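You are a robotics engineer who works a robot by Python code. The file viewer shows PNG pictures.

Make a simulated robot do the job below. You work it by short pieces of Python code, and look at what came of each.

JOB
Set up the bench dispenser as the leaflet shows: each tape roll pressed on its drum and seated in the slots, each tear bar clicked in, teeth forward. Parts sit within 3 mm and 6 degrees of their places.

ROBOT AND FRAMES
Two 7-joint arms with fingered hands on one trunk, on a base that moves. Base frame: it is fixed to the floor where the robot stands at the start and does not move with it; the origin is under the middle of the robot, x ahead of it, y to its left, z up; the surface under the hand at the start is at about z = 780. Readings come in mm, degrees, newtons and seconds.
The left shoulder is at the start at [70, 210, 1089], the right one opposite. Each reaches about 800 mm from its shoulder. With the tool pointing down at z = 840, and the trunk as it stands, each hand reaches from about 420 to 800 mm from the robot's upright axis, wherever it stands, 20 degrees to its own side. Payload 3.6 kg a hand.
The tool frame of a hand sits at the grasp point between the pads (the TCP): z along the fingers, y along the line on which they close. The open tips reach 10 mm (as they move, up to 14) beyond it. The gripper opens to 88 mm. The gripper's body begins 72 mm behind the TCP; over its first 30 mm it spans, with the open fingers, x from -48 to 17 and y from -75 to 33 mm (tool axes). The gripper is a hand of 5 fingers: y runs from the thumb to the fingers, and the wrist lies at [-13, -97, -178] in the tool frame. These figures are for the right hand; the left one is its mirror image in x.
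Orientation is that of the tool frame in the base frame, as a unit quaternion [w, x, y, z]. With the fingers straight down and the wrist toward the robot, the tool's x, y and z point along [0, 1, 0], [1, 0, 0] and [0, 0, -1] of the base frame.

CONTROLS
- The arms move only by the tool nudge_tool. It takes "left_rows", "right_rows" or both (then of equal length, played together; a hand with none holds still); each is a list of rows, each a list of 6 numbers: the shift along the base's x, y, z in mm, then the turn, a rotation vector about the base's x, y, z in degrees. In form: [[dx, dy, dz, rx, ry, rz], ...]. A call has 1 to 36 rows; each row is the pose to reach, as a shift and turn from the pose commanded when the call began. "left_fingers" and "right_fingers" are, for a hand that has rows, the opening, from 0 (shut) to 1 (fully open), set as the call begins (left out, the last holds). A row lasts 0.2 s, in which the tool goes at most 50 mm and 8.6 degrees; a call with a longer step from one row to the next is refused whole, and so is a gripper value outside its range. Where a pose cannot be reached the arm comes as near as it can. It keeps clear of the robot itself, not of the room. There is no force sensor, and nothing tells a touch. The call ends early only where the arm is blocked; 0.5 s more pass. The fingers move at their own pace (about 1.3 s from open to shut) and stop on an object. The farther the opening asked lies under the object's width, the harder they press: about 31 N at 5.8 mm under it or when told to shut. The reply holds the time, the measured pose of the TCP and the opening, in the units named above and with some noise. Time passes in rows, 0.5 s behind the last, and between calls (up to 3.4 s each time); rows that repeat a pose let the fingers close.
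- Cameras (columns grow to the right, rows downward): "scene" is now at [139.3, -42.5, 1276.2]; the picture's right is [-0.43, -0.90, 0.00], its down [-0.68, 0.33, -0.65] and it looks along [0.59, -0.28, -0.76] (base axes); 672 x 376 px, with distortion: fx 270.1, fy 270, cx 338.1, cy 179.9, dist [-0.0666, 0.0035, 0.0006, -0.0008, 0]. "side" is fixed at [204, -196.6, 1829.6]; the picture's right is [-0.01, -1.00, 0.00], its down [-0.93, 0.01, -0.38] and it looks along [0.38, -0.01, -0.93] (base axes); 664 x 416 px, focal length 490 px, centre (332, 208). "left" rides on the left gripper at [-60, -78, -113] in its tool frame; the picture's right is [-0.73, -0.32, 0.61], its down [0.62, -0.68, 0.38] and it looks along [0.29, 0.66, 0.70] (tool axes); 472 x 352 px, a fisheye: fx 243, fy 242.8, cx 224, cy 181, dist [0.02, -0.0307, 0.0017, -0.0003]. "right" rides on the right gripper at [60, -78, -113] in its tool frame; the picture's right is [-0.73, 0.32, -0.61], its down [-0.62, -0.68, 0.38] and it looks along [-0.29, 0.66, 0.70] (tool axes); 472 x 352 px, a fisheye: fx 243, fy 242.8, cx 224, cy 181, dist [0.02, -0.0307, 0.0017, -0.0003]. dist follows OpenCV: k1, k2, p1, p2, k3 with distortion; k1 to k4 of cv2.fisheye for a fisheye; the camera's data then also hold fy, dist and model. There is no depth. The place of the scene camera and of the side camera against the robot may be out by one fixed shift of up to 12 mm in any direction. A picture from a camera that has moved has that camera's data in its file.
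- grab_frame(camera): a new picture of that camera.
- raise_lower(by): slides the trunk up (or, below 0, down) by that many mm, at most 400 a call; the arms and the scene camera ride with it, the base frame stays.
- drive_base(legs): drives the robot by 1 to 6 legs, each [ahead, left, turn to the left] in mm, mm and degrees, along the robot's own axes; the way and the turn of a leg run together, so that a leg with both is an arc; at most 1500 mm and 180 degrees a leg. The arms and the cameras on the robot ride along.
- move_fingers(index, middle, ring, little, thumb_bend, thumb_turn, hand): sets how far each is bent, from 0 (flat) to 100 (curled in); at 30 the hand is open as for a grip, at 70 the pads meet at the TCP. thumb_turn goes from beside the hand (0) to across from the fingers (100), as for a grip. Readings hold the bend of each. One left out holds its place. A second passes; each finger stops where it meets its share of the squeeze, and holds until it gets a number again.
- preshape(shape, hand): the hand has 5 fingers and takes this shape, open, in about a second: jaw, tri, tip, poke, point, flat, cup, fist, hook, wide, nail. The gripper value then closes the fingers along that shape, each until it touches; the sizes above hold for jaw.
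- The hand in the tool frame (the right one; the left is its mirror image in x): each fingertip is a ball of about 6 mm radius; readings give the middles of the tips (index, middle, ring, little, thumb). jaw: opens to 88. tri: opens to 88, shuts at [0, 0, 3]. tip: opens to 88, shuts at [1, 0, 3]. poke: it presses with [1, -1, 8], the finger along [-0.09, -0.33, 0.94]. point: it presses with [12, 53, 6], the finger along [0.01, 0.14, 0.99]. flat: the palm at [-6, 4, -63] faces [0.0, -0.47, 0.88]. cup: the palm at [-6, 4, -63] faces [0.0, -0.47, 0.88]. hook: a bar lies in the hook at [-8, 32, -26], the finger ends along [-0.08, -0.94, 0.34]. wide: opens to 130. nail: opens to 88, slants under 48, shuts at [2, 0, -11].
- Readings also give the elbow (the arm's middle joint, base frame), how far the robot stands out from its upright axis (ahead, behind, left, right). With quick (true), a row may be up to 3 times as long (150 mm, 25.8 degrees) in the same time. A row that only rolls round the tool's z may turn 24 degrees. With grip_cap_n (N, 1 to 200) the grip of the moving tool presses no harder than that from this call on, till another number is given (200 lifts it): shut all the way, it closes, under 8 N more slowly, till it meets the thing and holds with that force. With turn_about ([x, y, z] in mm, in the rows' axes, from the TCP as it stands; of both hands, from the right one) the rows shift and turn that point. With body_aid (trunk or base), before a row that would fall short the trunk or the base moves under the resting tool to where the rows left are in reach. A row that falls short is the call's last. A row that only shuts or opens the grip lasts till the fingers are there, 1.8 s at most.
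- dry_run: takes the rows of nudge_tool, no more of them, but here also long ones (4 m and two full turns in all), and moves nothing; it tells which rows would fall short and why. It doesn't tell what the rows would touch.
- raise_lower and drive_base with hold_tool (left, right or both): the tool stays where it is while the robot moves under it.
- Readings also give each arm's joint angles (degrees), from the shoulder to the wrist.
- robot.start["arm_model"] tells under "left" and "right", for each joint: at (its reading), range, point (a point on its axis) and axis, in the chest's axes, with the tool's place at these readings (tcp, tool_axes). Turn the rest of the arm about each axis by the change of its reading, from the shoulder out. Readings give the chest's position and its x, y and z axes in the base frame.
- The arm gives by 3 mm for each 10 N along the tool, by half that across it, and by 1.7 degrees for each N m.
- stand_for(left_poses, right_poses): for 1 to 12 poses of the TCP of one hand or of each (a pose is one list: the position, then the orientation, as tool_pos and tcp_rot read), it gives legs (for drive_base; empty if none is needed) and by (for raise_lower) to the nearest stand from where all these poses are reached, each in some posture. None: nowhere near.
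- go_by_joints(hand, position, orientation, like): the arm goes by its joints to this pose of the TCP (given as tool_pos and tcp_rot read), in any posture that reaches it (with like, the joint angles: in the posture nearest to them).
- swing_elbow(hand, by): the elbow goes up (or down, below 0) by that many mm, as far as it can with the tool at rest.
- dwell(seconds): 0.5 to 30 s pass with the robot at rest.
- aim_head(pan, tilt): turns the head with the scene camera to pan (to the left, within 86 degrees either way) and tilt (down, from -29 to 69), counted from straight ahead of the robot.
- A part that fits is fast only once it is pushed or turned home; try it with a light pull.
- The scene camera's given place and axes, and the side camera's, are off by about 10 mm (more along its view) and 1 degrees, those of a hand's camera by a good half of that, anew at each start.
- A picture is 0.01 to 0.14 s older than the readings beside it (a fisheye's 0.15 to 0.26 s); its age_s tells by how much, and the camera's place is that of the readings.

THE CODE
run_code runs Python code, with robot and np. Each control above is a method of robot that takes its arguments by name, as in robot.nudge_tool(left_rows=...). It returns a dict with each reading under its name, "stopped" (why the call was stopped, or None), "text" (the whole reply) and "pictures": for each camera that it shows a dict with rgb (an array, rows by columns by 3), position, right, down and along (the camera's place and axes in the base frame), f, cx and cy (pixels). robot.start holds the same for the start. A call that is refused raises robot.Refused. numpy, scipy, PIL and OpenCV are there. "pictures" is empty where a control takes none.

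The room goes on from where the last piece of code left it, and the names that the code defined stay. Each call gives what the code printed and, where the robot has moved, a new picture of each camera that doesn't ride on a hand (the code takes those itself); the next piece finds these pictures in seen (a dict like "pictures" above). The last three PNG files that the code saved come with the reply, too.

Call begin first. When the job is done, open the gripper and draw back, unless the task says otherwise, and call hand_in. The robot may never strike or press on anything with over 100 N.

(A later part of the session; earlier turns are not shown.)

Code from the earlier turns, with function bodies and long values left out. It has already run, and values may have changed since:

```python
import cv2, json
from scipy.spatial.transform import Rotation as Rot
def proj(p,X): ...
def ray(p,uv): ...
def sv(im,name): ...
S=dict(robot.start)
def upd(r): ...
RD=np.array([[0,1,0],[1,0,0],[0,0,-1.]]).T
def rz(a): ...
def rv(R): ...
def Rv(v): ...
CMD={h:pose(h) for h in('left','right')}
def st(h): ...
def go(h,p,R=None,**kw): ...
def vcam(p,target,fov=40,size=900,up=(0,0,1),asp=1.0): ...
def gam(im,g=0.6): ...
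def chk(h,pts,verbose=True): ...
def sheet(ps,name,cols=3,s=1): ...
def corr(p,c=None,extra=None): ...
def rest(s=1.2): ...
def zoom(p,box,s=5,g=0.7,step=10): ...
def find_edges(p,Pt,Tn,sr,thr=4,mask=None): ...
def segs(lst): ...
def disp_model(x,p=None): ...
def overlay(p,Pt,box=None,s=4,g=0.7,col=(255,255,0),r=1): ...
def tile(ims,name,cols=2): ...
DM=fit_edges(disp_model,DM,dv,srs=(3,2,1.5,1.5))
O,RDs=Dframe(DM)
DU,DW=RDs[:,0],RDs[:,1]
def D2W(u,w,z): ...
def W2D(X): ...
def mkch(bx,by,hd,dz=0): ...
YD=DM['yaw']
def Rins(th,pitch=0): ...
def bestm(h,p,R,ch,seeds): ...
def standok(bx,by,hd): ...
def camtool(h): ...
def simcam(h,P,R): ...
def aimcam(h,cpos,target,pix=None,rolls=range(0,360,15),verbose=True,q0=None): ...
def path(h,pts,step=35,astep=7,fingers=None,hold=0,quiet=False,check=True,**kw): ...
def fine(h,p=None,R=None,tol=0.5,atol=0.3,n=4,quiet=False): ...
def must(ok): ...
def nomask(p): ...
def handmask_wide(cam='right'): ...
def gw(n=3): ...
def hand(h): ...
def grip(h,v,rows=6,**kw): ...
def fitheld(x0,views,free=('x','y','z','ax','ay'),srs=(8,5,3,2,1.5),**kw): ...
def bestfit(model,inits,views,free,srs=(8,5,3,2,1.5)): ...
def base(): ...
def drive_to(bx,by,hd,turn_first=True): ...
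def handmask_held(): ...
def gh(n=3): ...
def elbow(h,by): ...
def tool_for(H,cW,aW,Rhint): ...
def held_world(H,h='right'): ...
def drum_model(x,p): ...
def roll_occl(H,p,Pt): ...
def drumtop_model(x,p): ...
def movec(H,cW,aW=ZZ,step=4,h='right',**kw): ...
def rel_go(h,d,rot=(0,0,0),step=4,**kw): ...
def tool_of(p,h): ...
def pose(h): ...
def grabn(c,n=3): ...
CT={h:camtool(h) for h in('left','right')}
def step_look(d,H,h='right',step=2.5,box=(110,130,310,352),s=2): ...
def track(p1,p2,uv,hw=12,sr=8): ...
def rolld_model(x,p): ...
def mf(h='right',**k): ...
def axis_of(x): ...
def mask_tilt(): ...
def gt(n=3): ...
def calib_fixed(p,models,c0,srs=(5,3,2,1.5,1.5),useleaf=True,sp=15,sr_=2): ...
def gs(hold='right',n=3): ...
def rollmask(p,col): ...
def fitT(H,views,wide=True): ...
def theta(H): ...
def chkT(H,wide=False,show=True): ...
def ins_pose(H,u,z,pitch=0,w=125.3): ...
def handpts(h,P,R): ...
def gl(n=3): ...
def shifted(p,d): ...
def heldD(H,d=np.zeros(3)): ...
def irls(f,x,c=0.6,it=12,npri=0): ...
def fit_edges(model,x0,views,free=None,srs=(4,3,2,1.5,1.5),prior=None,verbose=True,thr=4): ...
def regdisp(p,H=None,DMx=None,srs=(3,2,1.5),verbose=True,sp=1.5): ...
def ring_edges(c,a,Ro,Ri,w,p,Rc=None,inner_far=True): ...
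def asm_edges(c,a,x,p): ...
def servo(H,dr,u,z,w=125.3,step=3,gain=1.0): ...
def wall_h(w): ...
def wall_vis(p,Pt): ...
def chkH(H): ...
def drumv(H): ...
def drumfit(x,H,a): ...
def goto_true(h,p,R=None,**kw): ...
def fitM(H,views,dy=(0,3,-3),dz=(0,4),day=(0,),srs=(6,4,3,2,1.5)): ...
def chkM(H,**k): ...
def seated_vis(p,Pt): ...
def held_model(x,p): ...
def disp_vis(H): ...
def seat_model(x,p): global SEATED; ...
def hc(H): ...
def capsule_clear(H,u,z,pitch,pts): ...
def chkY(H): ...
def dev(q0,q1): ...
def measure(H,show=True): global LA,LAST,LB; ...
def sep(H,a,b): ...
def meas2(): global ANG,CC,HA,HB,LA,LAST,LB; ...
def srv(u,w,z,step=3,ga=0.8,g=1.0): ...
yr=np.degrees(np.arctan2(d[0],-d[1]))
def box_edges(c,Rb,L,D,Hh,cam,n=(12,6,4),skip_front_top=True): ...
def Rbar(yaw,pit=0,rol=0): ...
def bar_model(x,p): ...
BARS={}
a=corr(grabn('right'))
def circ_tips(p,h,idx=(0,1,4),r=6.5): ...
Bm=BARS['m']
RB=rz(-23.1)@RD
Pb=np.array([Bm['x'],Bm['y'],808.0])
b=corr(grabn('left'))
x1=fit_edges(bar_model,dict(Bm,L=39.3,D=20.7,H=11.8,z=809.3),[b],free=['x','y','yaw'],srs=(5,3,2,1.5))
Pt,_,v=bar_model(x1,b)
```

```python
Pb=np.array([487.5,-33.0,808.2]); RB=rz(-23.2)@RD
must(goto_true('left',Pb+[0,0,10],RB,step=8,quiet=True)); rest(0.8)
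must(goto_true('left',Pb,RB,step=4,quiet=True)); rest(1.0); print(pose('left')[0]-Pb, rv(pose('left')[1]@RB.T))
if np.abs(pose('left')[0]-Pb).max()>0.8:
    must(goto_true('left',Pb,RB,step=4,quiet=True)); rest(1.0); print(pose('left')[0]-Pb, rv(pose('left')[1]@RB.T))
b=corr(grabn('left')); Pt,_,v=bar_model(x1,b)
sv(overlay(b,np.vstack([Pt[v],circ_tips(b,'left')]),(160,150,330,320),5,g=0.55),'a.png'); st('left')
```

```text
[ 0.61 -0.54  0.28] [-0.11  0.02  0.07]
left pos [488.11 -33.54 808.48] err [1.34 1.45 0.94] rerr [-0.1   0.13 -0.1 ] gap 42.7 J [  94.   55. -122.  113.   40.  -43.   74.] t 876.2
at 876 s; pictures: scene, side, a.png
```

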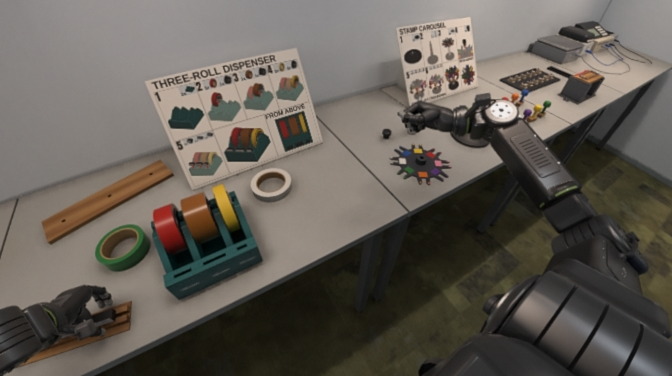

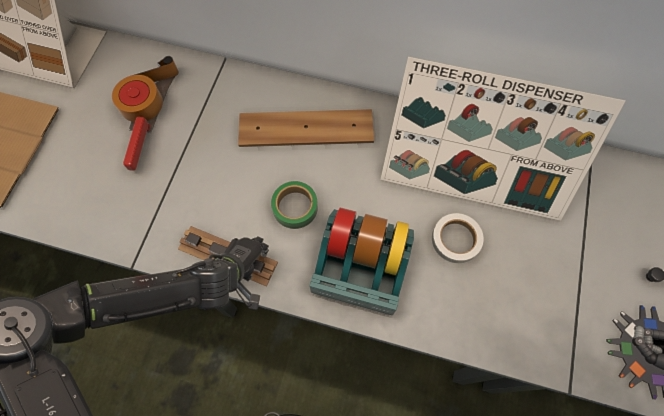

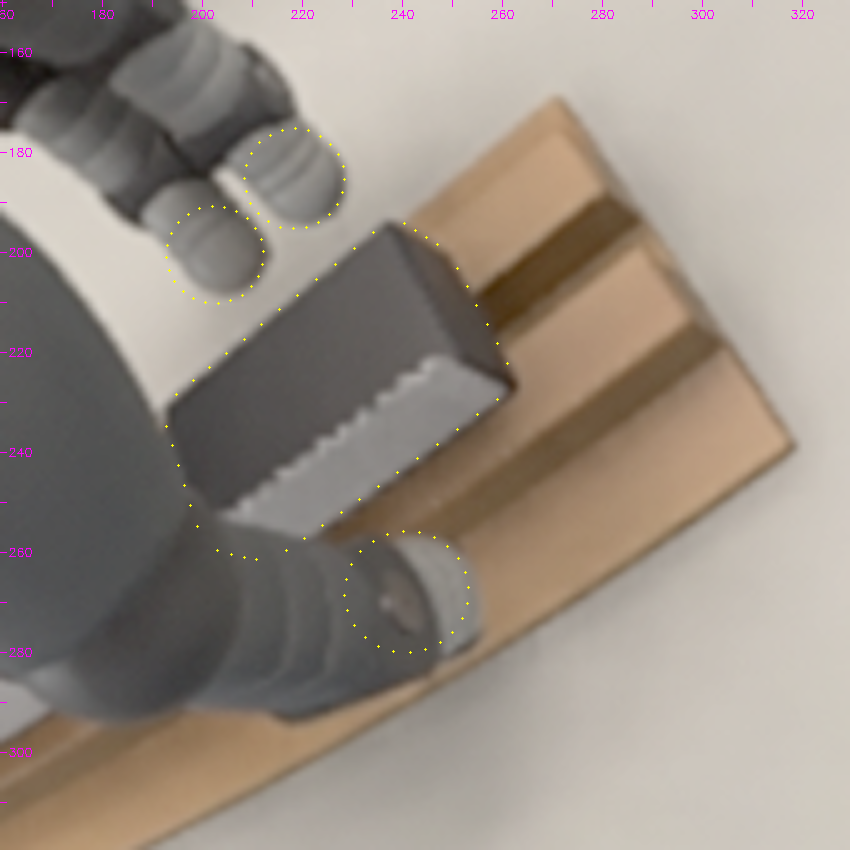

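```python
grip('left',0.0,8,grip_cap_n=20); rest(1.0); st('left'); b0=corr(grabn('left'))
must(rel_go('left',[0,0,5],step=2,quiet=True)); rest(1.0); b1=corr(grabn('left'))
must(rel_go('left',[0,0,22],step=3,quiet=True)); rest(1.0); b2=corr(grabn('left')); hand('left')
tile([zoom(p,(160,150,330,320),3,g=0.55) for p in (b0,b1,b2)],'a.png',3)
```

```text
left gap 15.9 bend [64.0, 64.0, 100.0, 100.0, 60.0, 100.0] tips [[-8.4, 13.5, 3.1], [7.2, 13.2, 3.1], [21.6, -6.7, -53.1], [30.1, -5.5, -58.0], [0.0, -16.8, 1.9]]
left pos [488.1  -33.53 808.47] err [1.32 1.46 0.93] rerr [-0.1   0.14 -0.09] gap 15.9 J [  94.   55. -122.  113.   40.  -43.   74.] t 879.8
left gap 16.2 bend [64.0, 64.0, 100.0, 100.0, 60.0, 100.0] tips [[-7.4, 11.8, 3.0], [9.4, 13.2, 2.6], [20.6, -4.5, -55.4], [31.3, -3.7, -59.5], [0.5, -16.9, 2.3]]
at 885 s; pictures: scene, side, a.png
```

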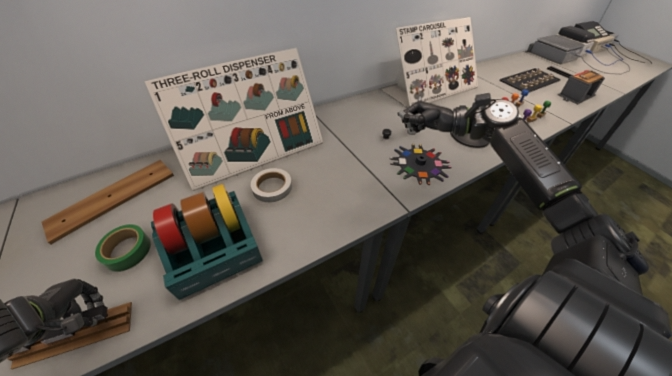

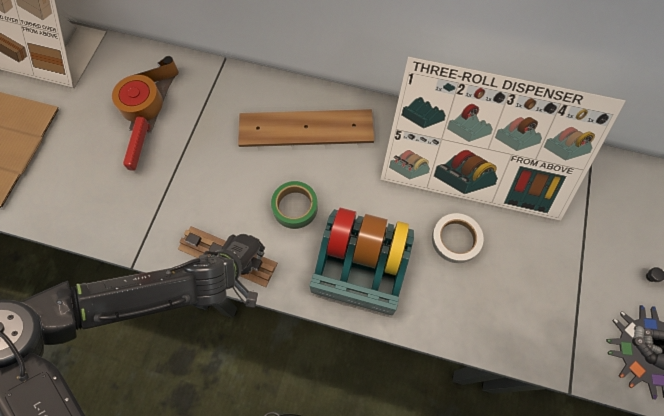

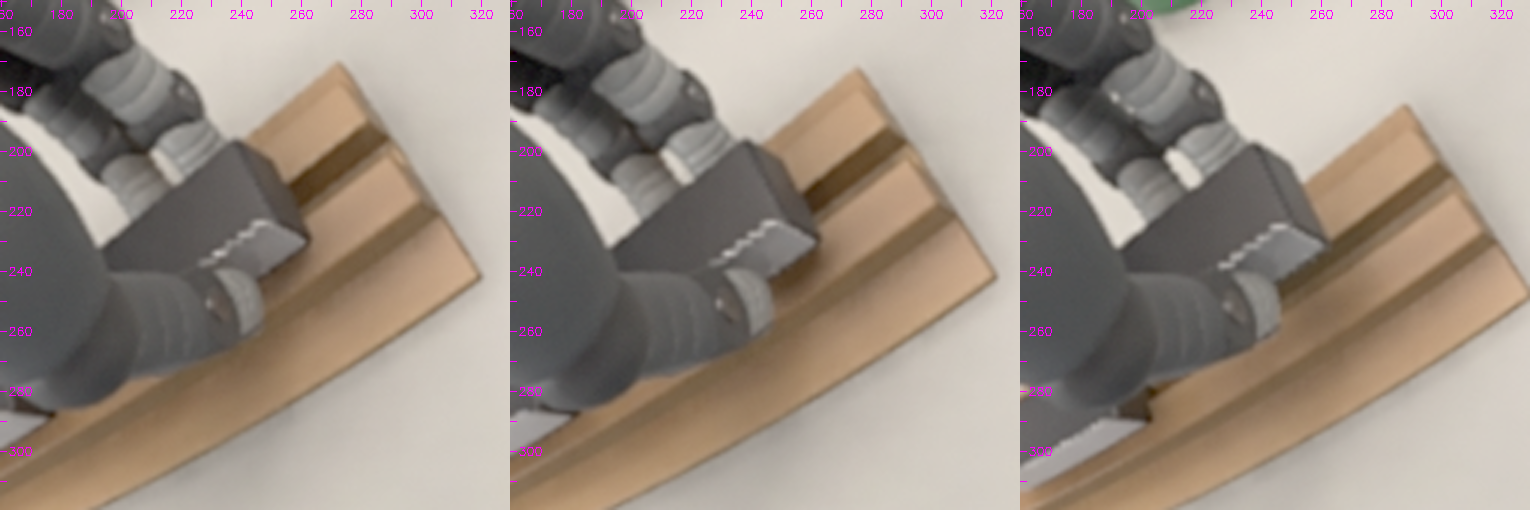

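```python
RI=rz(YD)@RD
must(path('left',[(CMD['left'][0]+[0,0,65],None),(D2W(35,15,895),RI)],step=20,quiet=True)); rest(1.0); st('left')
def spheres(h,P,R,fist=False):
    s=1 if h=='right' else -1
    L=[((62*s,-80,-120),26),((40*s,-90,-150),16),((-13*s,-97,-178),42),((-12*s,-65,-125),40),((-12*s,-25,-85),36),((-12*s,10,-65),32),((-36*s,10,-60),20),((5*s,-30,-50),18)]
    if fist: L+=[((-12*s,22,-38),22),((5*s,22,-38),16),((-32*s,20,-45),16),((15*s,10,-20),12),((10*s,-15,-25),14)]
    else: L+=[((0,30,-35),18),((0,20,-5),14),((0,-25,-8),12)]
    return [(P+R@np.array(c,float),r) for c,r in L]
def boxd(v,lo,hi): return np.linalg.norm(np.maximum(np.maximum(np.array(lo)-v,v-np.array(hi)),0))
def clearR(P,R,us,zs=(850,900)):
    sr=spheres('right',P,R,True); c1=c2=1e9
    for c,r in sr:
        v=W2D(c); c1=min(c1,boxd(v,(0,0,780),(183,60,858))-r,boxd(v,(0,60,780),(183,187,908))-r,v[2]-780-r,np.hypot(max(np.linalg.norm(c[:2]-[548,-478])-56,0),max(c[2]-822,0))-r)
        for u in us:
            for z in zs:
                for cl,rl in spheres('left',D2W(u,14,z),RI): c2=min(c2,np.linalg.norm(c-cl)-r-rl)
    return c1,c2
def viewsR(u,cps,pixs=((110,170),(130,110),(120,240),(200,80)),rolls=range(0,360,20),minc=12):
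    out=[]; t,Rc=CT['right']; tgt=D2W(u,14,850)
    for cp in cps:
        cpos=D2W(*cp)
        for pix in pixs:
            d=ray(simcam('right',np.zeros(3),np.eye(3)),pix)[0]; a_=tgt-cpos; a_/=np.linalg.norm(a_); R0=Rot.align_vectors([a_],[d])[0].as_matrix()
            for r in rolls:
                R=Rv(a_*r)@R0; P=cpos-R@t; c1,c2=clearR(P,R,[u])
                if min(c1,c2)<minc: continue
                m,q=bestm('right',P,R,None,[S['right_joint angles']])
                if m>8: out.append((m,c1,c2,cp,pix,P,R,q))
    out.sort(key=lambda o:-min(o[0],o[1],o[2]))
    for i,o in enumerate(out[:14]): print(i,np.round(o[:3]),o[3],o[4],np.round(o[7]),'TCP',np.round(W2D(o[5])))
    return out
VR=viewsR(35,[(130,-50,885),(120,-70,880),(150,-30,895),(100,-90,875),(170,-40,900)])
```

```text
left pos [ 431.08 -190.21  896.43] err [-1.58  0.62  1.43] rerr [-0.1   0.11 -0.23] gap 15.0 J [ 101.   29. -113.  117.   52.  -69.   95.] t 889.1
0 [24. 32. 25.] (170, -40, 900) (130, 110) [ 25.  37. -61. 116.  73. -21. 148.] TCP [ 18. -74. 878.]
1 [27. 23. 22.] (150, -30, 895) (130, 110) [ 25.  32. -59. 112.  72. -25. 145.] TCP [ -1. -67. 870.]
2 [28. 26. 21.] (130, -50, 885) (130, 110) [  61.   29. -107.  111.  136.   29.  111.] TCP [-27. -48. 874.]
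3 [23. 26. 19.] (120, -70, 880) (130, 110) [ 45.  26. -91. 111. 141.  36.  96.] TCP [-33. -36. 882.]
4 [40. 15. 22.] (170, -40, 900) (200, 80) [ 18.  31. -52. 104. 116. -26.  66.] TCP [ 20. -79. 871.]
5 [26. 22. 13.] (100, -90, 875) (130, 110) [ 17.  12. -64. 107. 138.  35.  76.] TCP [-39. -18. 892.]
at 889 s; pictures: scene, side
```

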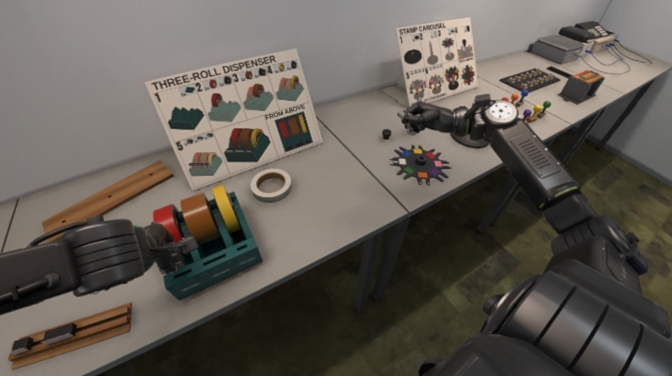

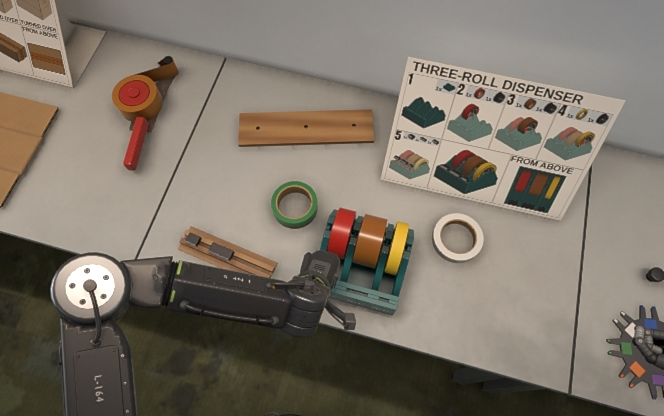

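```python
m,c1,c2,cp,pix,PR,RR,q=VR[1]
S1=PR+DU*130-DW*60+[0,0,30]
ok=chk('right',[(S1,RR),(PR,RR)])
if ok:
    must(go('right',S1,RR,step=30,quiet=True)); st('right')
    must(go('right',PR,RR,step=15,quiet=True)); rest(1.5); st('right'); st('left')
    a=corr(grabn('right')); b=corr(grabn('left')); sheet([a,b],'a.png',cols=2,s=2)
```

```text
every row is in reach
right pos [ 270.79 -237.56  898.28] err [ 0.64  4.2  -1.66] rerr [0.06 0.14 0.03] gap 80.8 J [ 12.  61. -51. 133.  97. -18. 126.] t 893.0
right pos [ 364.83 -132.93  867.9 ] err [ 0.72  0.77 -2.03] rerr [-0.12  0.25  0.15] gap 80.8 J [ 24.  32. -58. 113.  71. -26. 147.] t 897.7
left pos [ 431.78 -189.53  896.83] err [-0.88  1.29  1.83] rerr [ 0.01  0.09 -0.31] gap 15.4 J [ 102.   29. -112.  117.   52.  -69.   95.] t 897.7
at 898 s; pictures: scene, side, a.png
```

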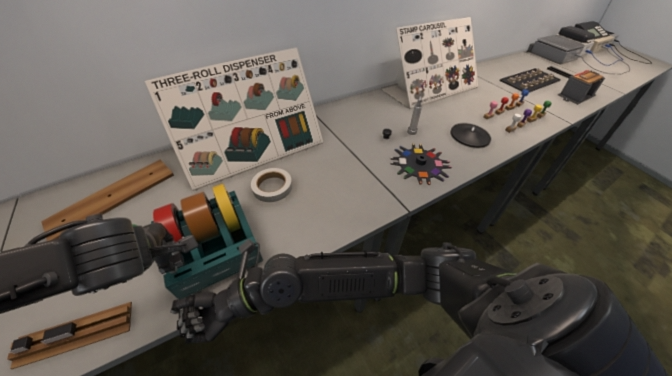

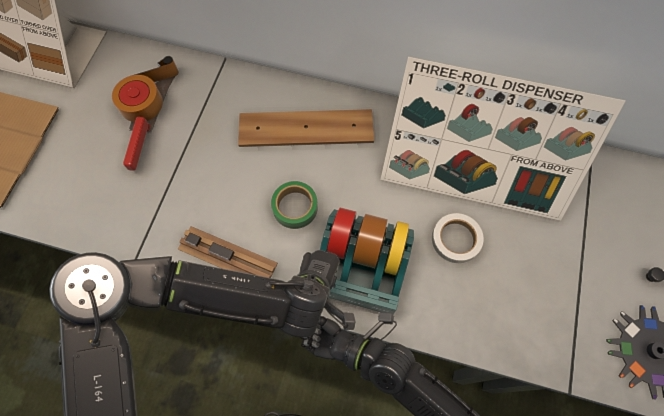

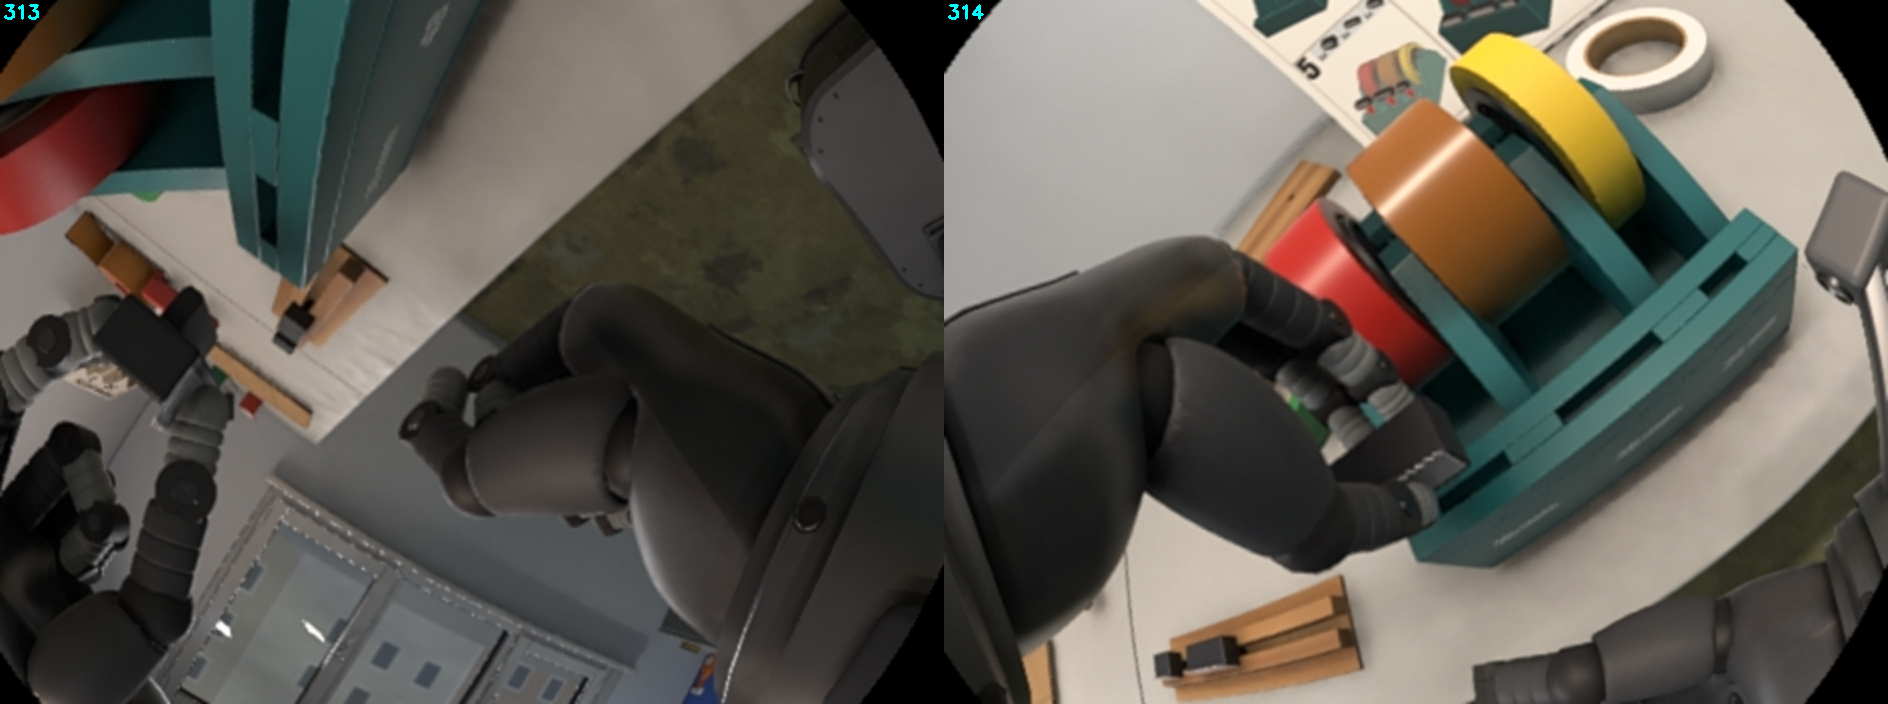

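```python
va=vcam(a,D2W(35,14,872),fov=36,size=900); vb=vcam(b,D2W(35,14,875),fov=32,size=900)
tile([gam(va['rgb'],0.5),gam(vb['rgb'],0.5)],'a.png')
```

```text
at 898 s; pictures: a.png
```

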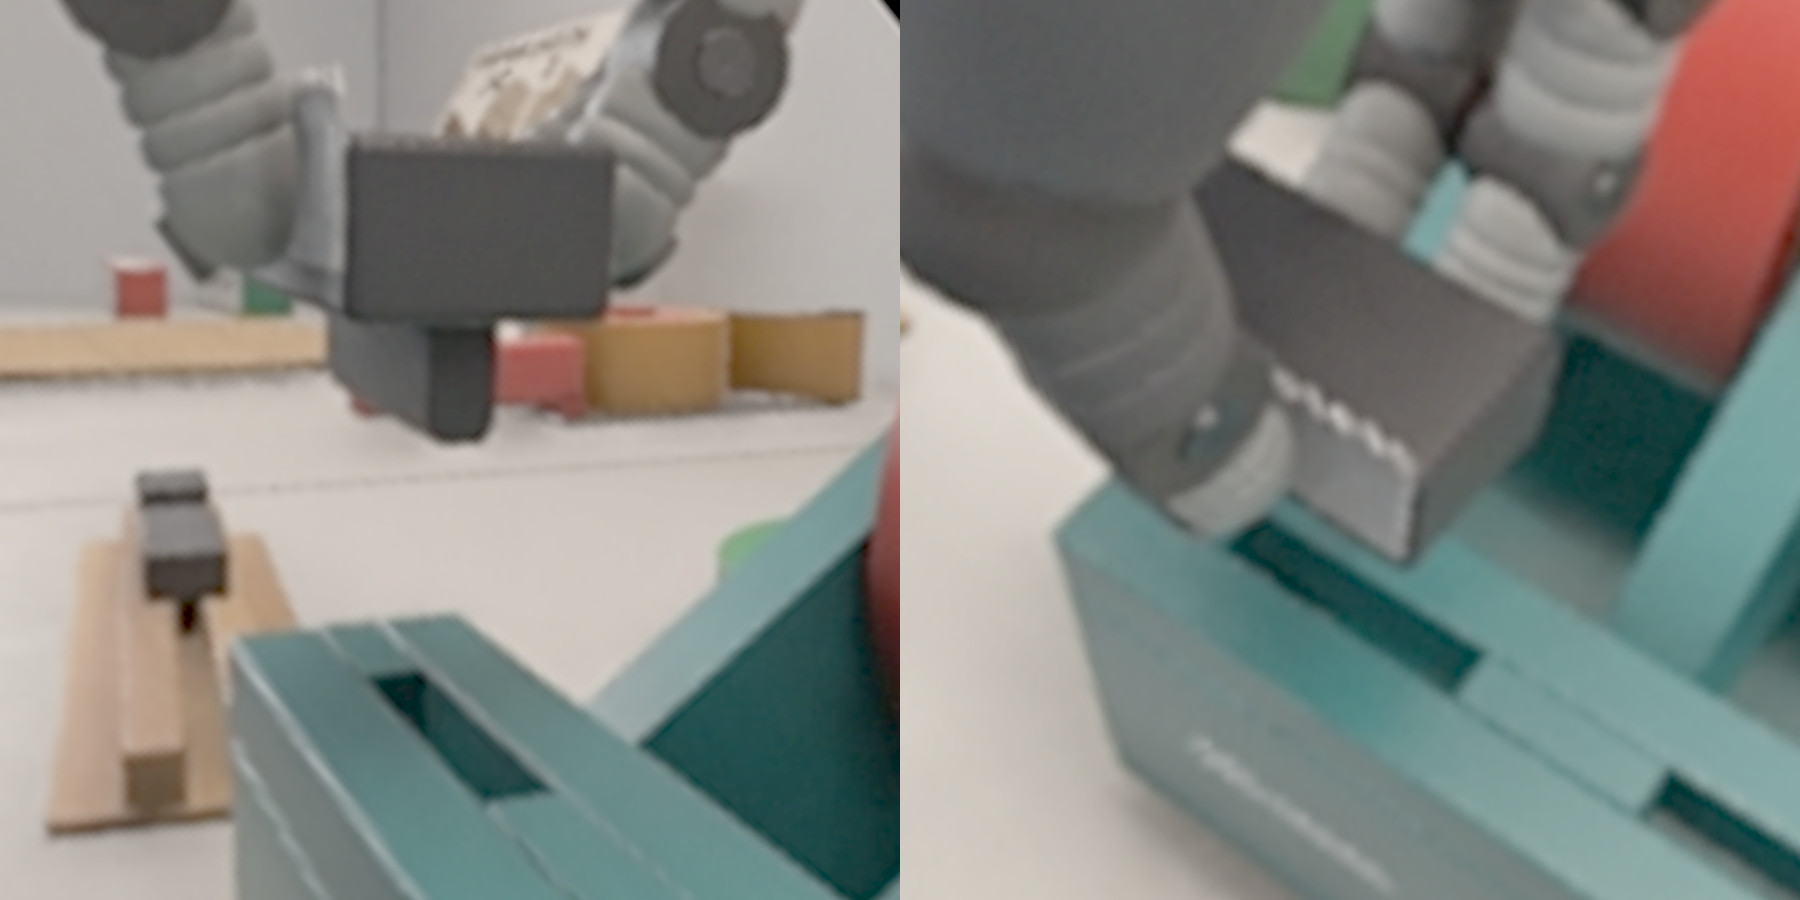

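```python
MLT=np.ones((352,472),np.uint8)
cv2.fillPoly(MLT,[np.array([(0,160),(130,112),(160,125),(200,150),(205,172),(226,185),(230,196),(196,226),(194,236),(205,238),(238,236),(250,248),(250,262),(215,280),(190,290),(130,270),(100,250),(60,352),(0,352)],np.int32)],0)
MRF=np.ones((352,472),np.uint8)
cv2.fillPoly(MRF,[np.array([(196,210),(215,178),(240,175),(300,136),(345,150),(472,170),(472,352),(350,352),(310,270),(230,265)],np.int32)],0)
def glt(n=3):
    p=grabn('left',n); p['mask']=MLT; return corr(p)
def grf(n=3):
    p=grabn('right',n); p['mask']=MRF; return corr(p)
def seg_box_hit(cam,Pt,c,Rb,lo,hi):
    o=Rb.T@(cam-c); Q=(Pt-c)@Rb; d=Q-o; d[np.abs(d)<1e-9]=1e-9
    t0=(lo-o)/d; t1=(hi-o)/d; tn=np.minimum(t0,t1).max(1); tf=np.maximum(t0,t1).min(1)
    return (tn<tf)&(tn<1)&(tf>0)
def barD_frame(x): return D2W(x['u'],x['w'],x['z']),Rbar(YD+x['yaw'],x['pit'],x['rol'])
def barD(x,p):
    c,Rb=barD_frame(x); cam=p['position']
    P1,T1,v1=box_edges(c,Rb,x['L'],x['D'],x['H'],cam,n=(12,10,7))
    ct=c+Rb@np.array([0,x['to'],-x['H']]); P2,T2,v2=box_edges(ct,Rb,x['tL'],x['tD'],x['tH'],cam,n=(12,4,6),skip_front_top=False)
    q=(P2-ct)@Rb; v2&=q[:,2]<-0.5
    v2&=~seg_box_hit(cam,P2,c,Rb,np.array([-x['L']/2-.7,-x['D']/2-.7,-x['H']-.7]),np.array([x['L']/2+.7,x['D']/2+.7,2]))
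    v2&=P2[:,2]>DM['h0']+0.8
    return np.vstack([P1,P2]),np.vstack([T1,T2]),np.r_[v1,v2]
DONE=[]
def ledge_vis(x):
    def model(dm,p):
        Pt,Tn,v=disp_model(dm,p); v=v&seated_vis(p,Pt)
        for y in ([x] if x else [])+DONE:
            c,Rb=barD_frame(y); v=v&~seg_box_hit(p['position'],Pt,c,Rb,np.array([-y['L']/2-1.5,-y['D']/2-1.5,-y['H']-1.5]),np.array([y['L']/2+1.5,y['D']/2+1.5,3.5]))
            v=v&~seg_box_hit(p['position'],Pt,c,Rb,np.array([-y['tL']/2-1,-4,-y['H']-y['tH']-1]),np.array([y['tL']/2+1,4,0])) if y is x else v
        if x:
            c,Rb=barD_frame(x); v=v&~seg_box_hit(p['position'],Pt,c,Rb,np.array([-15,-25,-12]),np.array([15,25,60]))
        return Pt,Tn,v
    return model
def reg6(p,x,srs=(3,2,1.5),verbose=True,sp=1.5,sa=0.3,piv=None):
    """register a picture to the dispenser: shift + small turn about the work point"""
    model=ledge_vis(x); piv=D2W(x['u'] if x else 90,14,850) if piv is None else piv; d=np.zeros(6)
    def mv(d):
        q=dict(p); Q=Rv(d[3:]); q['position']=piv+Q@(p['position']-piv)+d[:3]
        for k in('right','down','along'): q[k]=Q@np.array(p[k])
        return q
    for sr in srs:
        q=mv(d); Pt,Tn,v=model(DM,q); E,n,ok=find_edges(q,Pt,Tn,sr); ok&=v
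        d,r,_=irls(lambda d:np.r_[((proj(mv(d),Pt[ok])-E[ok])*n[ok]).sum(1),d[:3]/sp,d[3:]/sa],d,npri=6)
    if verbose: print('  reg',p['cam'],d[:3]@RDs,d[3:],'n',ok.sum(),'med',round(float(np.median(np.abs(r[:-6]))),2))
    return mv(d),d
P,R=pose('left'); c=W2D(P+R@np.array([0.5,-1.8,-0.8]))
XB=dict(u=c[0],w=c[1],z=c[2],yaw=0,pit=0,rol=0,L=39.3,D=20.5,H=12,to=0,tL=31,tD=6,tH=10)
a=grf(); b=glt(); a6,_=reg6(a,XB); b6,_=reg6(b,XB)
print(c)
XB=fit_edges(barD,XB,[a6,b6],free=['u','w','z','yaw','pit','rol'],srs=(6,4,3,2))
XB=fit_edges(barD,XB,[a6,b6],srs=(3,2,1.5),prior=dict(L=1,D=1,H=1))
def showB(x,ps,name='a.png',fov=34,size=800):
    ims=[]
    for p in ps:
        vc=vcam(p,D2W(x['u'],14,(x['z']+845)/2-4),fov=fov,size=size); im=gam(vc['rgb'],0.5).copy()
        Pt,_,v=barD(x,p); Pd,_,vd=ledge_vis(x)(DM,p)
        for Q,col in ((Pt[v],(255,255,0)),(Pd[vd],(255,0,255))):
            for u_,v_ in proj(vc,Q):
                if abs(u_)<3000 and abs(v_)<3000: cv2.circle(im,(int(round(u_)),int(round(v_))),2,col,-1)
        ims.append(im)
    tile(ims,name)
showB(XB,[a6,b6])
```

```text
reg right [-0.5   0.3  -0.94] [ 0.25  0.04 -0.12] n 106 med 0.29
  reg left [ 0.29 -0.66 -0.26] [-0.04  0.16  0.03] n 225 med 0.17
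[ 33.5   11.99 897.63]
{'u': 32.58, 'w': 11.98, 'z': 896.55, 'yaw': -3.23, 'pit': -2.79, 'rol': 1.95} n [64, 31] med 0.305 sd [0.06 0.07 0.05 0.17 0.24 0.18]
{'u': 32.62, 'w': 11.93, 'z': 896.95, 'yaw': -3.05, 'pit': -1.17, 'rol': 1.75, 'L': 39.17, 'D': 20.2, 'H': 12.61, 'to': -1.07, 'tL': 36.72, 'tD': 4.96, 'tH': 9.36} n [62, 32] med 0.154 sd [0.17 0.07 0.09 0.21 0.31 0.21 0.29 0.1  0.07 0.12 0.83 0.19 0.08]
at 898 s; pictures: a.png
```

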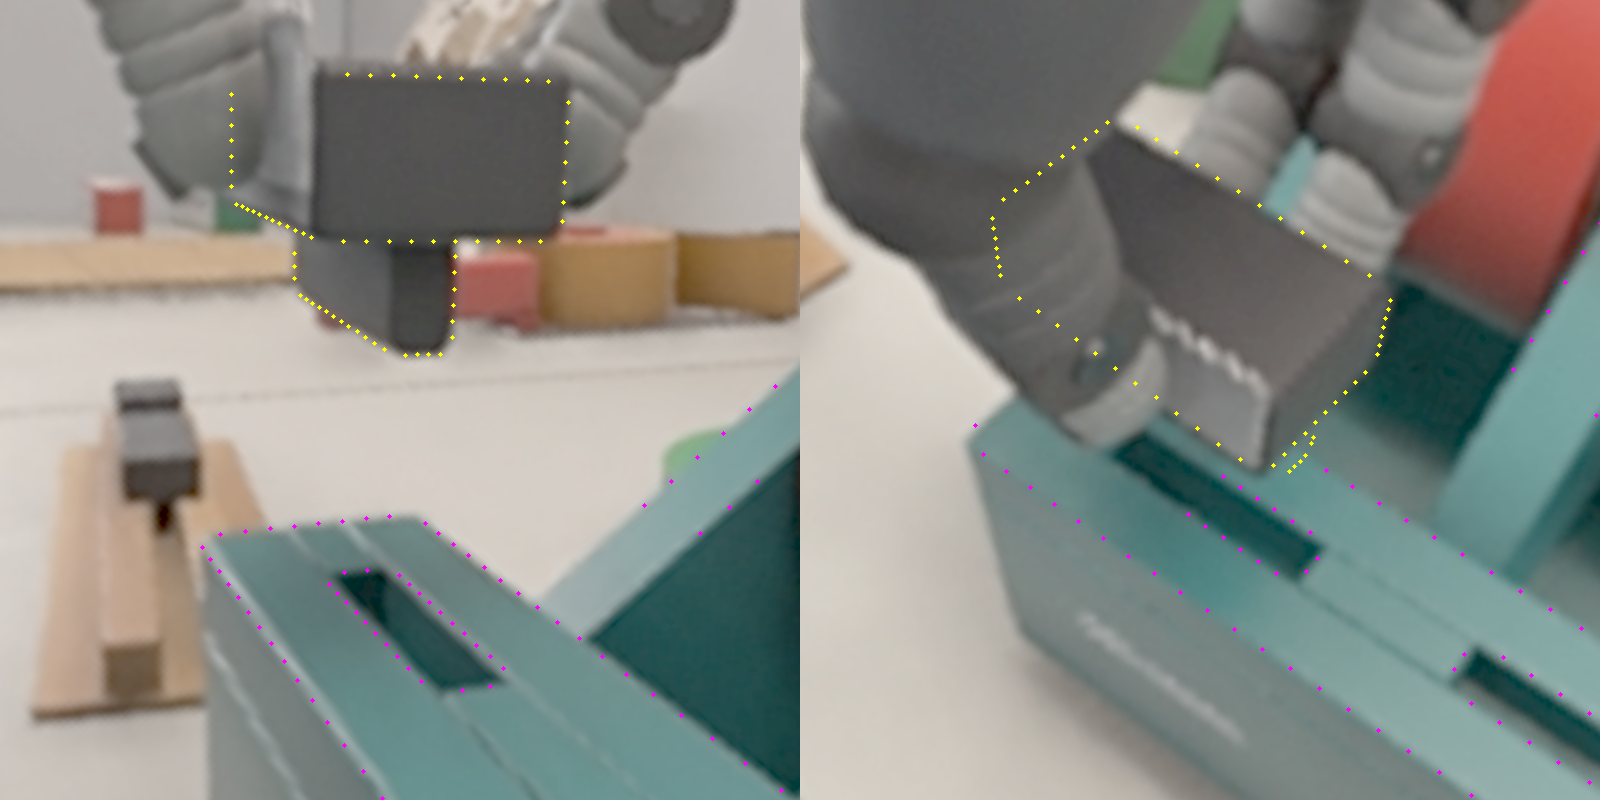

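```python
XB.update(to=0,tL=31.5,L=39.2,D=20.2,H=12.2,tD=6)
XB=fit_edges(barD,XB,[a6,b6],free=['u','w','z','yaw','pit','rol','tD','tH'],srs=(3,2,1.5))
def toolframe(x):
    c,Rb=barD_frame(x); P,R=pose('left'); return R.T@(c-P),R.T@Rb
def predict(x,HF):
    P,R=pose('left'); c=W2D(P+R@HF[0]); Rb=R@HF[1]
    M=Rbar(YD).T@Rb; yaw,pit,rol=Rot.from_matrix(M).as_euler('ZXY',degrees=True)
    return dict(x,u=c[0],w=c[1],z=c[2],yaw=yaw,pit=pit,rol=rol)
HF=toolframe(XB); print({k:round(v,2) for k,v in predict(XB,HF).items()})
def measB(srs=(4,3,2,1.5),verbose=False):
    global XB,HF,a6,b6
    x0=predict(XB,HF); a=grf(); b=glt(); a6,da=reg6(a,x0,verbose=verbose); b6,db=reg6(b,x0,verbose=verbose)
    XB=fit_edges(barD,x0,[a6,b6],free=['u','w','z','yaw','pit','rol'],srs=srs,verbose=False); HF=toolframe(XB)
    c,Rb=barD_frame(XB); tip=W2D(c-Rb[:,2]*(XB['H']+XB['tH']))
    res=[]
    for p in (a6,b6):
        Pt,Tn,v=barD(XB,p); E,n,ok=find_edges(p,Pt,Tn,1.5); ok&=v; res.append((int(ok.sum()),round(float(np.median(np.abs(((proj(p,Pt)-E)*n).sum(1)[ok]))),2)))
    print('top',np.array([XB[k] for k in 'uwz']),'tip',tip,'ang',np.array([XB[k] for k in('yaw','pit','rol')]),'| in hand',HF[0],'err',(pose('left')[0]-CMD['left'][0])@RDs,'gap',S['left_finger_gap'],res,'reg',np.round(da[:3]@RDs,1),np.round(db[:3]@RDs,1))
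    return tip
def srvB(u,w,z,g=1.0,ga=1.0,step=3,dw=1.2):
    """u,w: tongue tip; z: head top"""
    c,Rb=barD_frame(XB); h=XB['H']+XB['tH']; tip=c-Rb[:,2]*h
    Q=Rv(rv(Rbar(YD)@Rb.T)*ga); d=D2W(u,w,z-h)-tip; d[:2]*=g
    P,R=pose('left'); P2=tip+d+Q@(P-tip)
    must(go('left',CMD['left'][0]+P2-P,Q@CMD['left'][1],step=step,astep=1.5,quiet=True)); rest(dw); return measB()
SL=[(DM['sa%d'%i]+DM['sb%d'%i])/2 for i in range(3)]; SW=(DM['sw0']+DM['sw1'])/2; print(SL,SW)
srvB(SL[0],SW,880); srvB(SL[0],SW,871); showB(XB,[a6,b6])
```

```text
{'u': 32.61, 'w': 12.01, 'z': 896.63, 'yaw': -3.26, 'pit': -1.4, 'rol': 1.79, 'tD': 4.82, 'tH': 10.04} n [57, 32] med 0.229 sd [0.06 0.07 0.07 0.19 0.27 0.21 0.14 0.07]
{'u': np.float64(32.61), 'w': np.float64(12.01), 'z': np.float64(896.63), 'yaw': np.float64(-3.26), 'pit': np.float64(-1.4), 'rol': np.float64(1.79), 'L': 39.2, 'D': 20.2, 'H': 12.2, 'to': 0, 'tL': 31.5, 'tD': 4.82, 'tH': 10.04}
[35.05881066189023, 97.14391394221364, 153.4239531431851] 13.990374585447011
top [ 34.06  12.29 879.13] tip [ 33.43  12.84 856.91] ang [2.94 1.51 1.54] | in hand [ 1.1  -3.66 -0.7 ] err [-2.37 -1.03  0.1 ] gap 16.0 [(67, 0.24), (30, 0.52)] reg [-0.6  0.3 -0.9] [ 0.1 -0.9 -0.6]
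top [ 34.71  14.73 871.24] tip [ 34.4   14.92 849.01] ang [0.45 0.49 0.8 ] | in hand [ 0.98 -3.72 -0.45] err [-2.85 -0.23  0.58] gap 16.0 [(60, 0.36), (31, 0.41)] reg [-0.6  0.3 -1.1] [ 0.2 -0.8 -0.9]
at 903 s; pictures: scene, side, a.png
```

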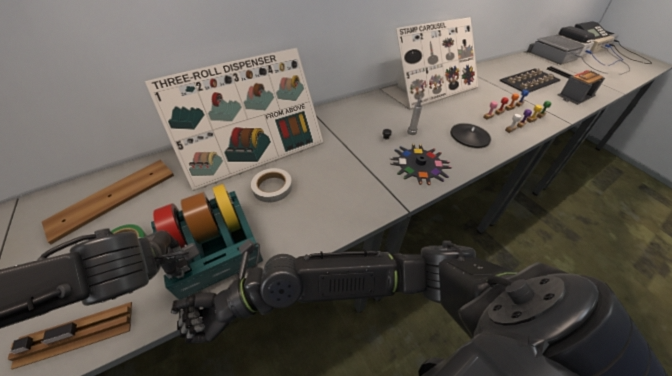

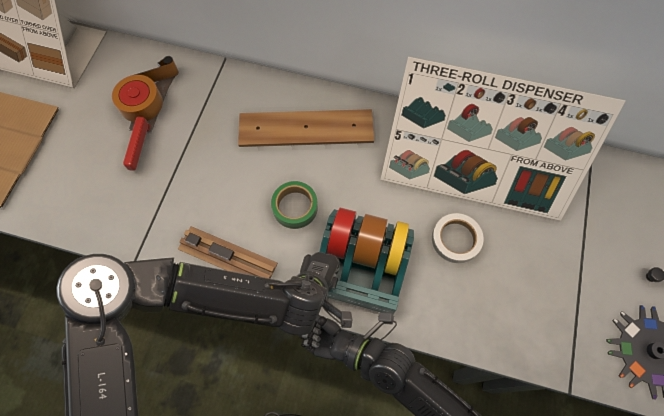

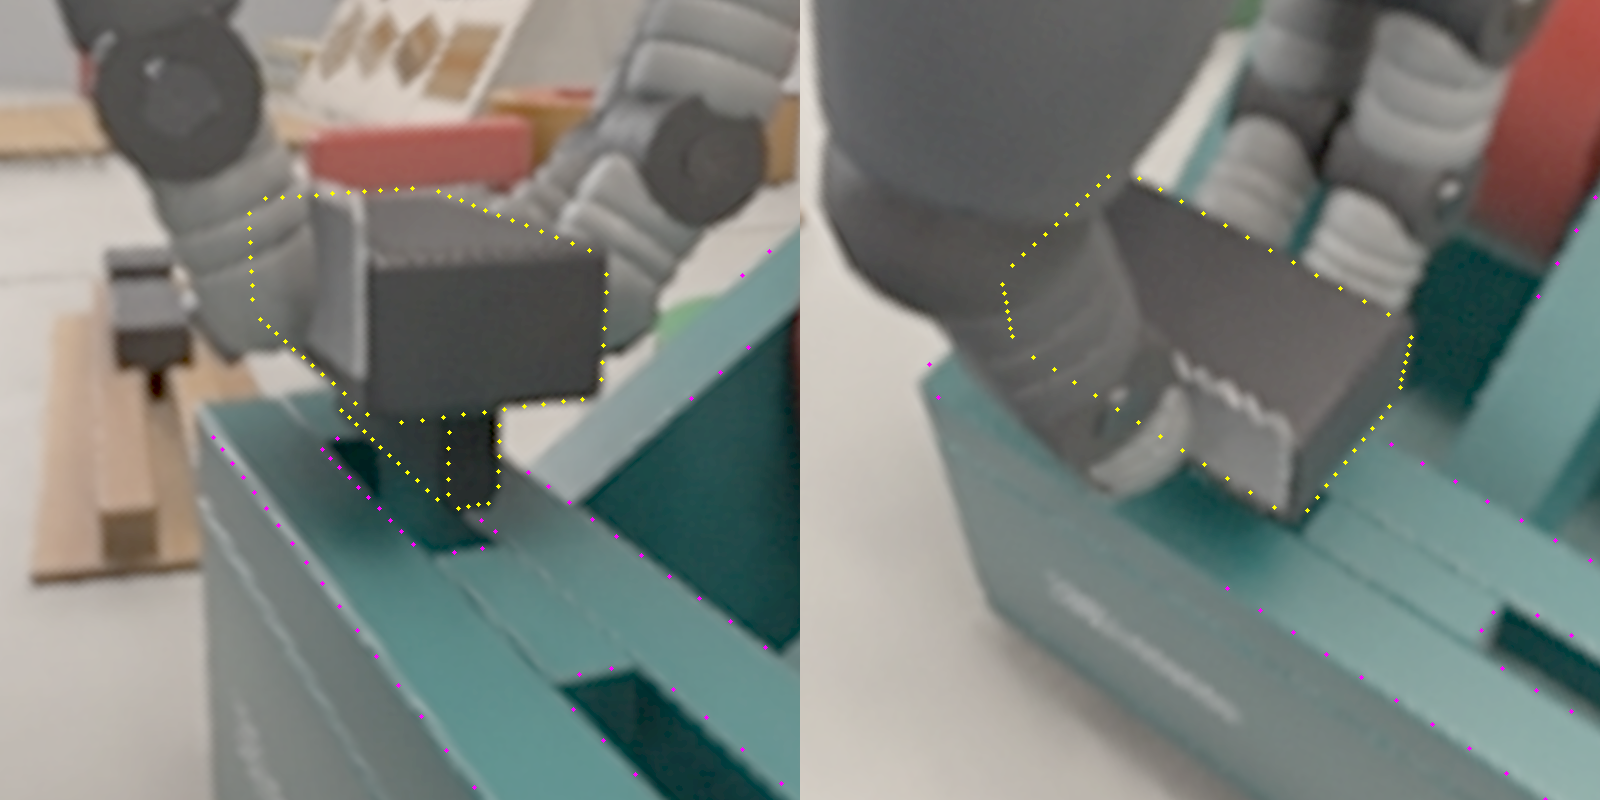

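```python
for i in range(3):
    tip=srvB(SL[0],SW,869,ga=0.5,g=0.9)
    if abs(tip[0]-SL[0])<0.6 and abs(tip[1]-SW)<0.6: break
tip=srvB(SL[0],SW,865,ga=0,g=0.7,step=1.5); showB(XB,[a6,b6])
```

```text
top [ 35.46  14.2  868.98] tip [ 35.77  14.16 846.75] ang [ 0.04 -0.12 -0.8 ] | in hand [ 3.4  -2.67 -1.18] err [-0.08 -1.05  0.01] gap 16.0 [(56, 0.3), (29, 0.32)] reg [-0.6  0.4 -1. ] [-2.1 -0.  -0.4]
top [ 35.58  13.96 869.19] tip [ 35.67  13.92 846.95] ang [-0.01 -0.12 -0.23] | in hand [ 1.37 -2.51 -1.43] err [-1.49 -1.29 -0.18] gap 15.8 [(59, 0.38), (29, 0.28)] reg [-0.5  0.3 -1.1] [0.  0.1 0.2]
top [ 35.84  14.23 869.01] tip [ 36.41  13.91 846.78] ang [-1.03 -0.8  -1.47] | in hand [ 1.11 -2.24 -1.23] err [-0.99 -1.34  0.02] gap 15.5 [(58, 0.4), (31, 0.4)] reg [-0.5  0.3 -1.2] [-0.   0.1  0.2]
top [ 33.24  15.31 865.83] tip [ 35.88  15.36 843.75] ang [-3.51  0.54 -6.8 ] | in hand [ 1.99 -1.6  -0.74] err [-1.8  -0.94  1.41] gap 15.6 [(48, 0.5), (45, 0.54)] reg [-0.6  0.3 -1.1] [-0.   0.  -0.1]
at 911 s; pictures: scene, side, a.png
```

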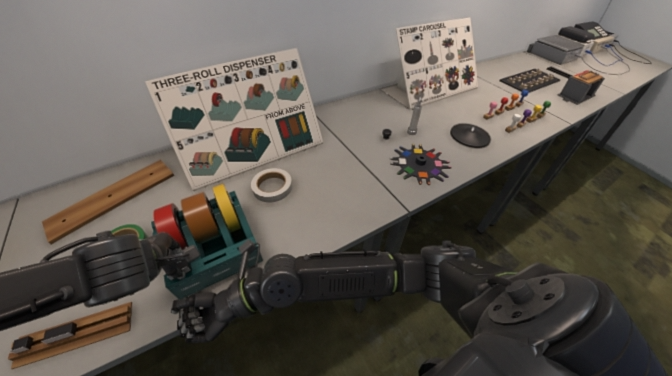

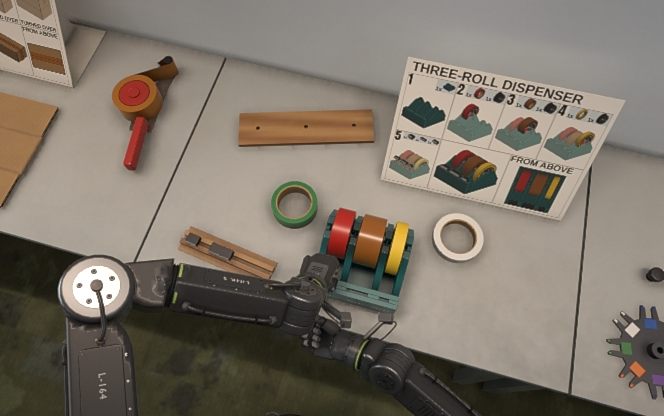

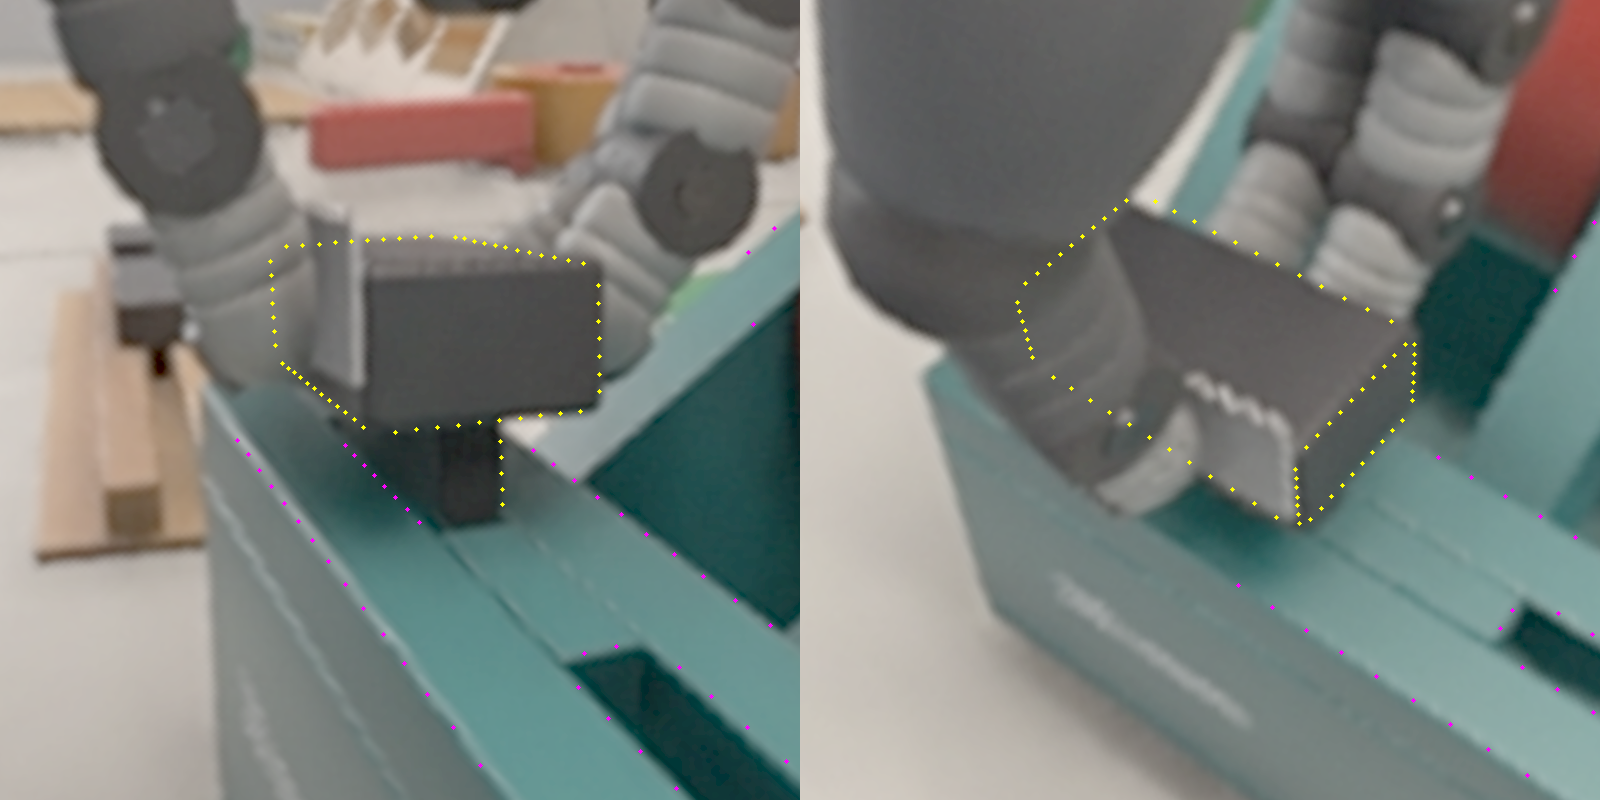

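```python
def seg_dist(cam,Pt,A,B):
    """min distance between sight segments cam->Pt and segment AB (sampled)"""
    Q=np.linspace(A,B,8); d=Pt-cam; L=np.linalg.norm(d,axis=1); d=d/L[:,None]
    t=np.clip((Q[None]-cam)@np.eye(3)[None].squeeze(0)@d.T,0,None) if False else np.clip(((Q-cam)@d.T).T,0,L[:,None]-1.0)
    X=cam+t[...,None]*d[:,None,:]; return np.linalg.norm(X-Q[None],axis=2).min(1)
def thumb_vis(p,Pt):
    P,R=p['lpose']; t0=np.array(p['thumb']); v=np.ones(len(Pt),bool)
    for A,B,r in ((t0,t0+[0,-8,-18],8.8),(t0+[0,-8,-18],np.array([0,-32,-45.]),11)):
        v&=seg_dist(p['position'],Pt,P+R@A,P+R@B)>r
    return v
def tag(p):
    p['lpose']=pose('left'); p['thumb']=list(S['left_fingertips'][4]); return p
def barD(x,p):
    c,Rb=barD_frame(x); cam=p['position']; L,D,Hh=x['L']/2,x['D']/2,x['H']; e=Rb.T@(cam-c)
    E_=[((-L,D,0),(L,D,0),16,e[2]>3),((L,D,0),(L,D,-Hh),7,True),((L,-D,-Hh),(L,D,-Hh),10,e[0]>L),((-L,-D,-Hh),(L,-D,-Hh),16,True),
        ((L-x.get('bl',.6),-D,0),(L-x.get('bl',.6),-D,-Hh+1),7,e[0]>L+10),((-L,-D+4,0),(-L,D,0),8,e[2]>3),((L,-D+2,0),(L,D,0),8,(e[2]<3)or p['cam']=='right'),((-L,-D,0),(-L,-D,-Hh),5,True)]
    P1,T1=segs([(c+Rb@np.array(a_,float),c+Rb@np.array(b_,float),n) for a_,b_,n,_ in E_]); v1=np.concatenate([[bool(o[3])]*o[2] for o in E_])
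    ct=c+Rb@np.array([0,x['to'],-Hh]); P2,T2,v2=box_edges(ct,Rb,x['tL'],x['tD'],x['tH'],cam,n=(12,4,6),skip_front_top=False)
    q=(P2-ct)@Rb; v2&=q[:,2]<-0.5
    v2&=~seg_box_hit(cam,P2,c,Rb,np.array([-L-.7,-D-.7,-Hh-.7]),np.array([L+.7,D+.7,2])); v2&=P2[:,2]>DM['h0']+0.8
    Pt=np.vstack([P1,P2]); v=np.r_[v1,v2]
    if 'lpose' in p and p.get('hold',True): v&=thumb_vis(p,Pt)
    return Pt,np.vstack([T1,T2]),v
def glt(n=3):
    p=grabn('left',n); p['mask']=MLT; return corr(tag(p))
def grf(n=3):
    p=grabn('right',n); p['mask']=MRF; return corr(tag(p))
for p in (a6,b6): tag(p)
FR=['u','w','z','yaw','pit','rol']
inits=[dict(XB,yaw=y_,rol=r_,w=w_,u=u_,tD=6) for y_,r_,w_,u_ in ((0,-6,14,34),(0,-3,14,35),(-3,-6,15,33),(2,-4,14,34))]
X2=bestfit(barD,inits,[a6,b6],FR,srs=(4,3,2,1.5))
X3=fit_edges(barD,dict(X2,bl=.6),[a6,b6],free=FR+['L','D','H','bl','tD'],srs=(2,1.5),prior=dict(L=.5,D=.5,H=.5,bl=.5))
showB(X3,[a6,b6],fov=26,size=900)
```

```text
76.9 {'u': 33.92, 'w': 14.69, 'z': 866.24, 'yaw': -3.0, 'pit': -0.61, 'rol': -6.66}
76.9 {'u': 33.92, 'w': 14.69, 'z': 866.24, 'yaw': -3.01, 'pit': -0.61, 'rol': -6.66}
{'u': 33.8, 'w': 14.64, 'z': 866.29, 'yaw': -1.68, 'pit': -1.0, 'rol': -6.66, 'L': 39.2, 'D': 20.71, 'H': 12.37, 'bl': 0.9, 'tD': 5.52} n [65, 43] med 0.238 sd [0.1  0.07 0.05 0.26 0.29 0.13 0.15 0.07 0.05 0.1  0.23]
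at 911 s; pictures: a.png
```

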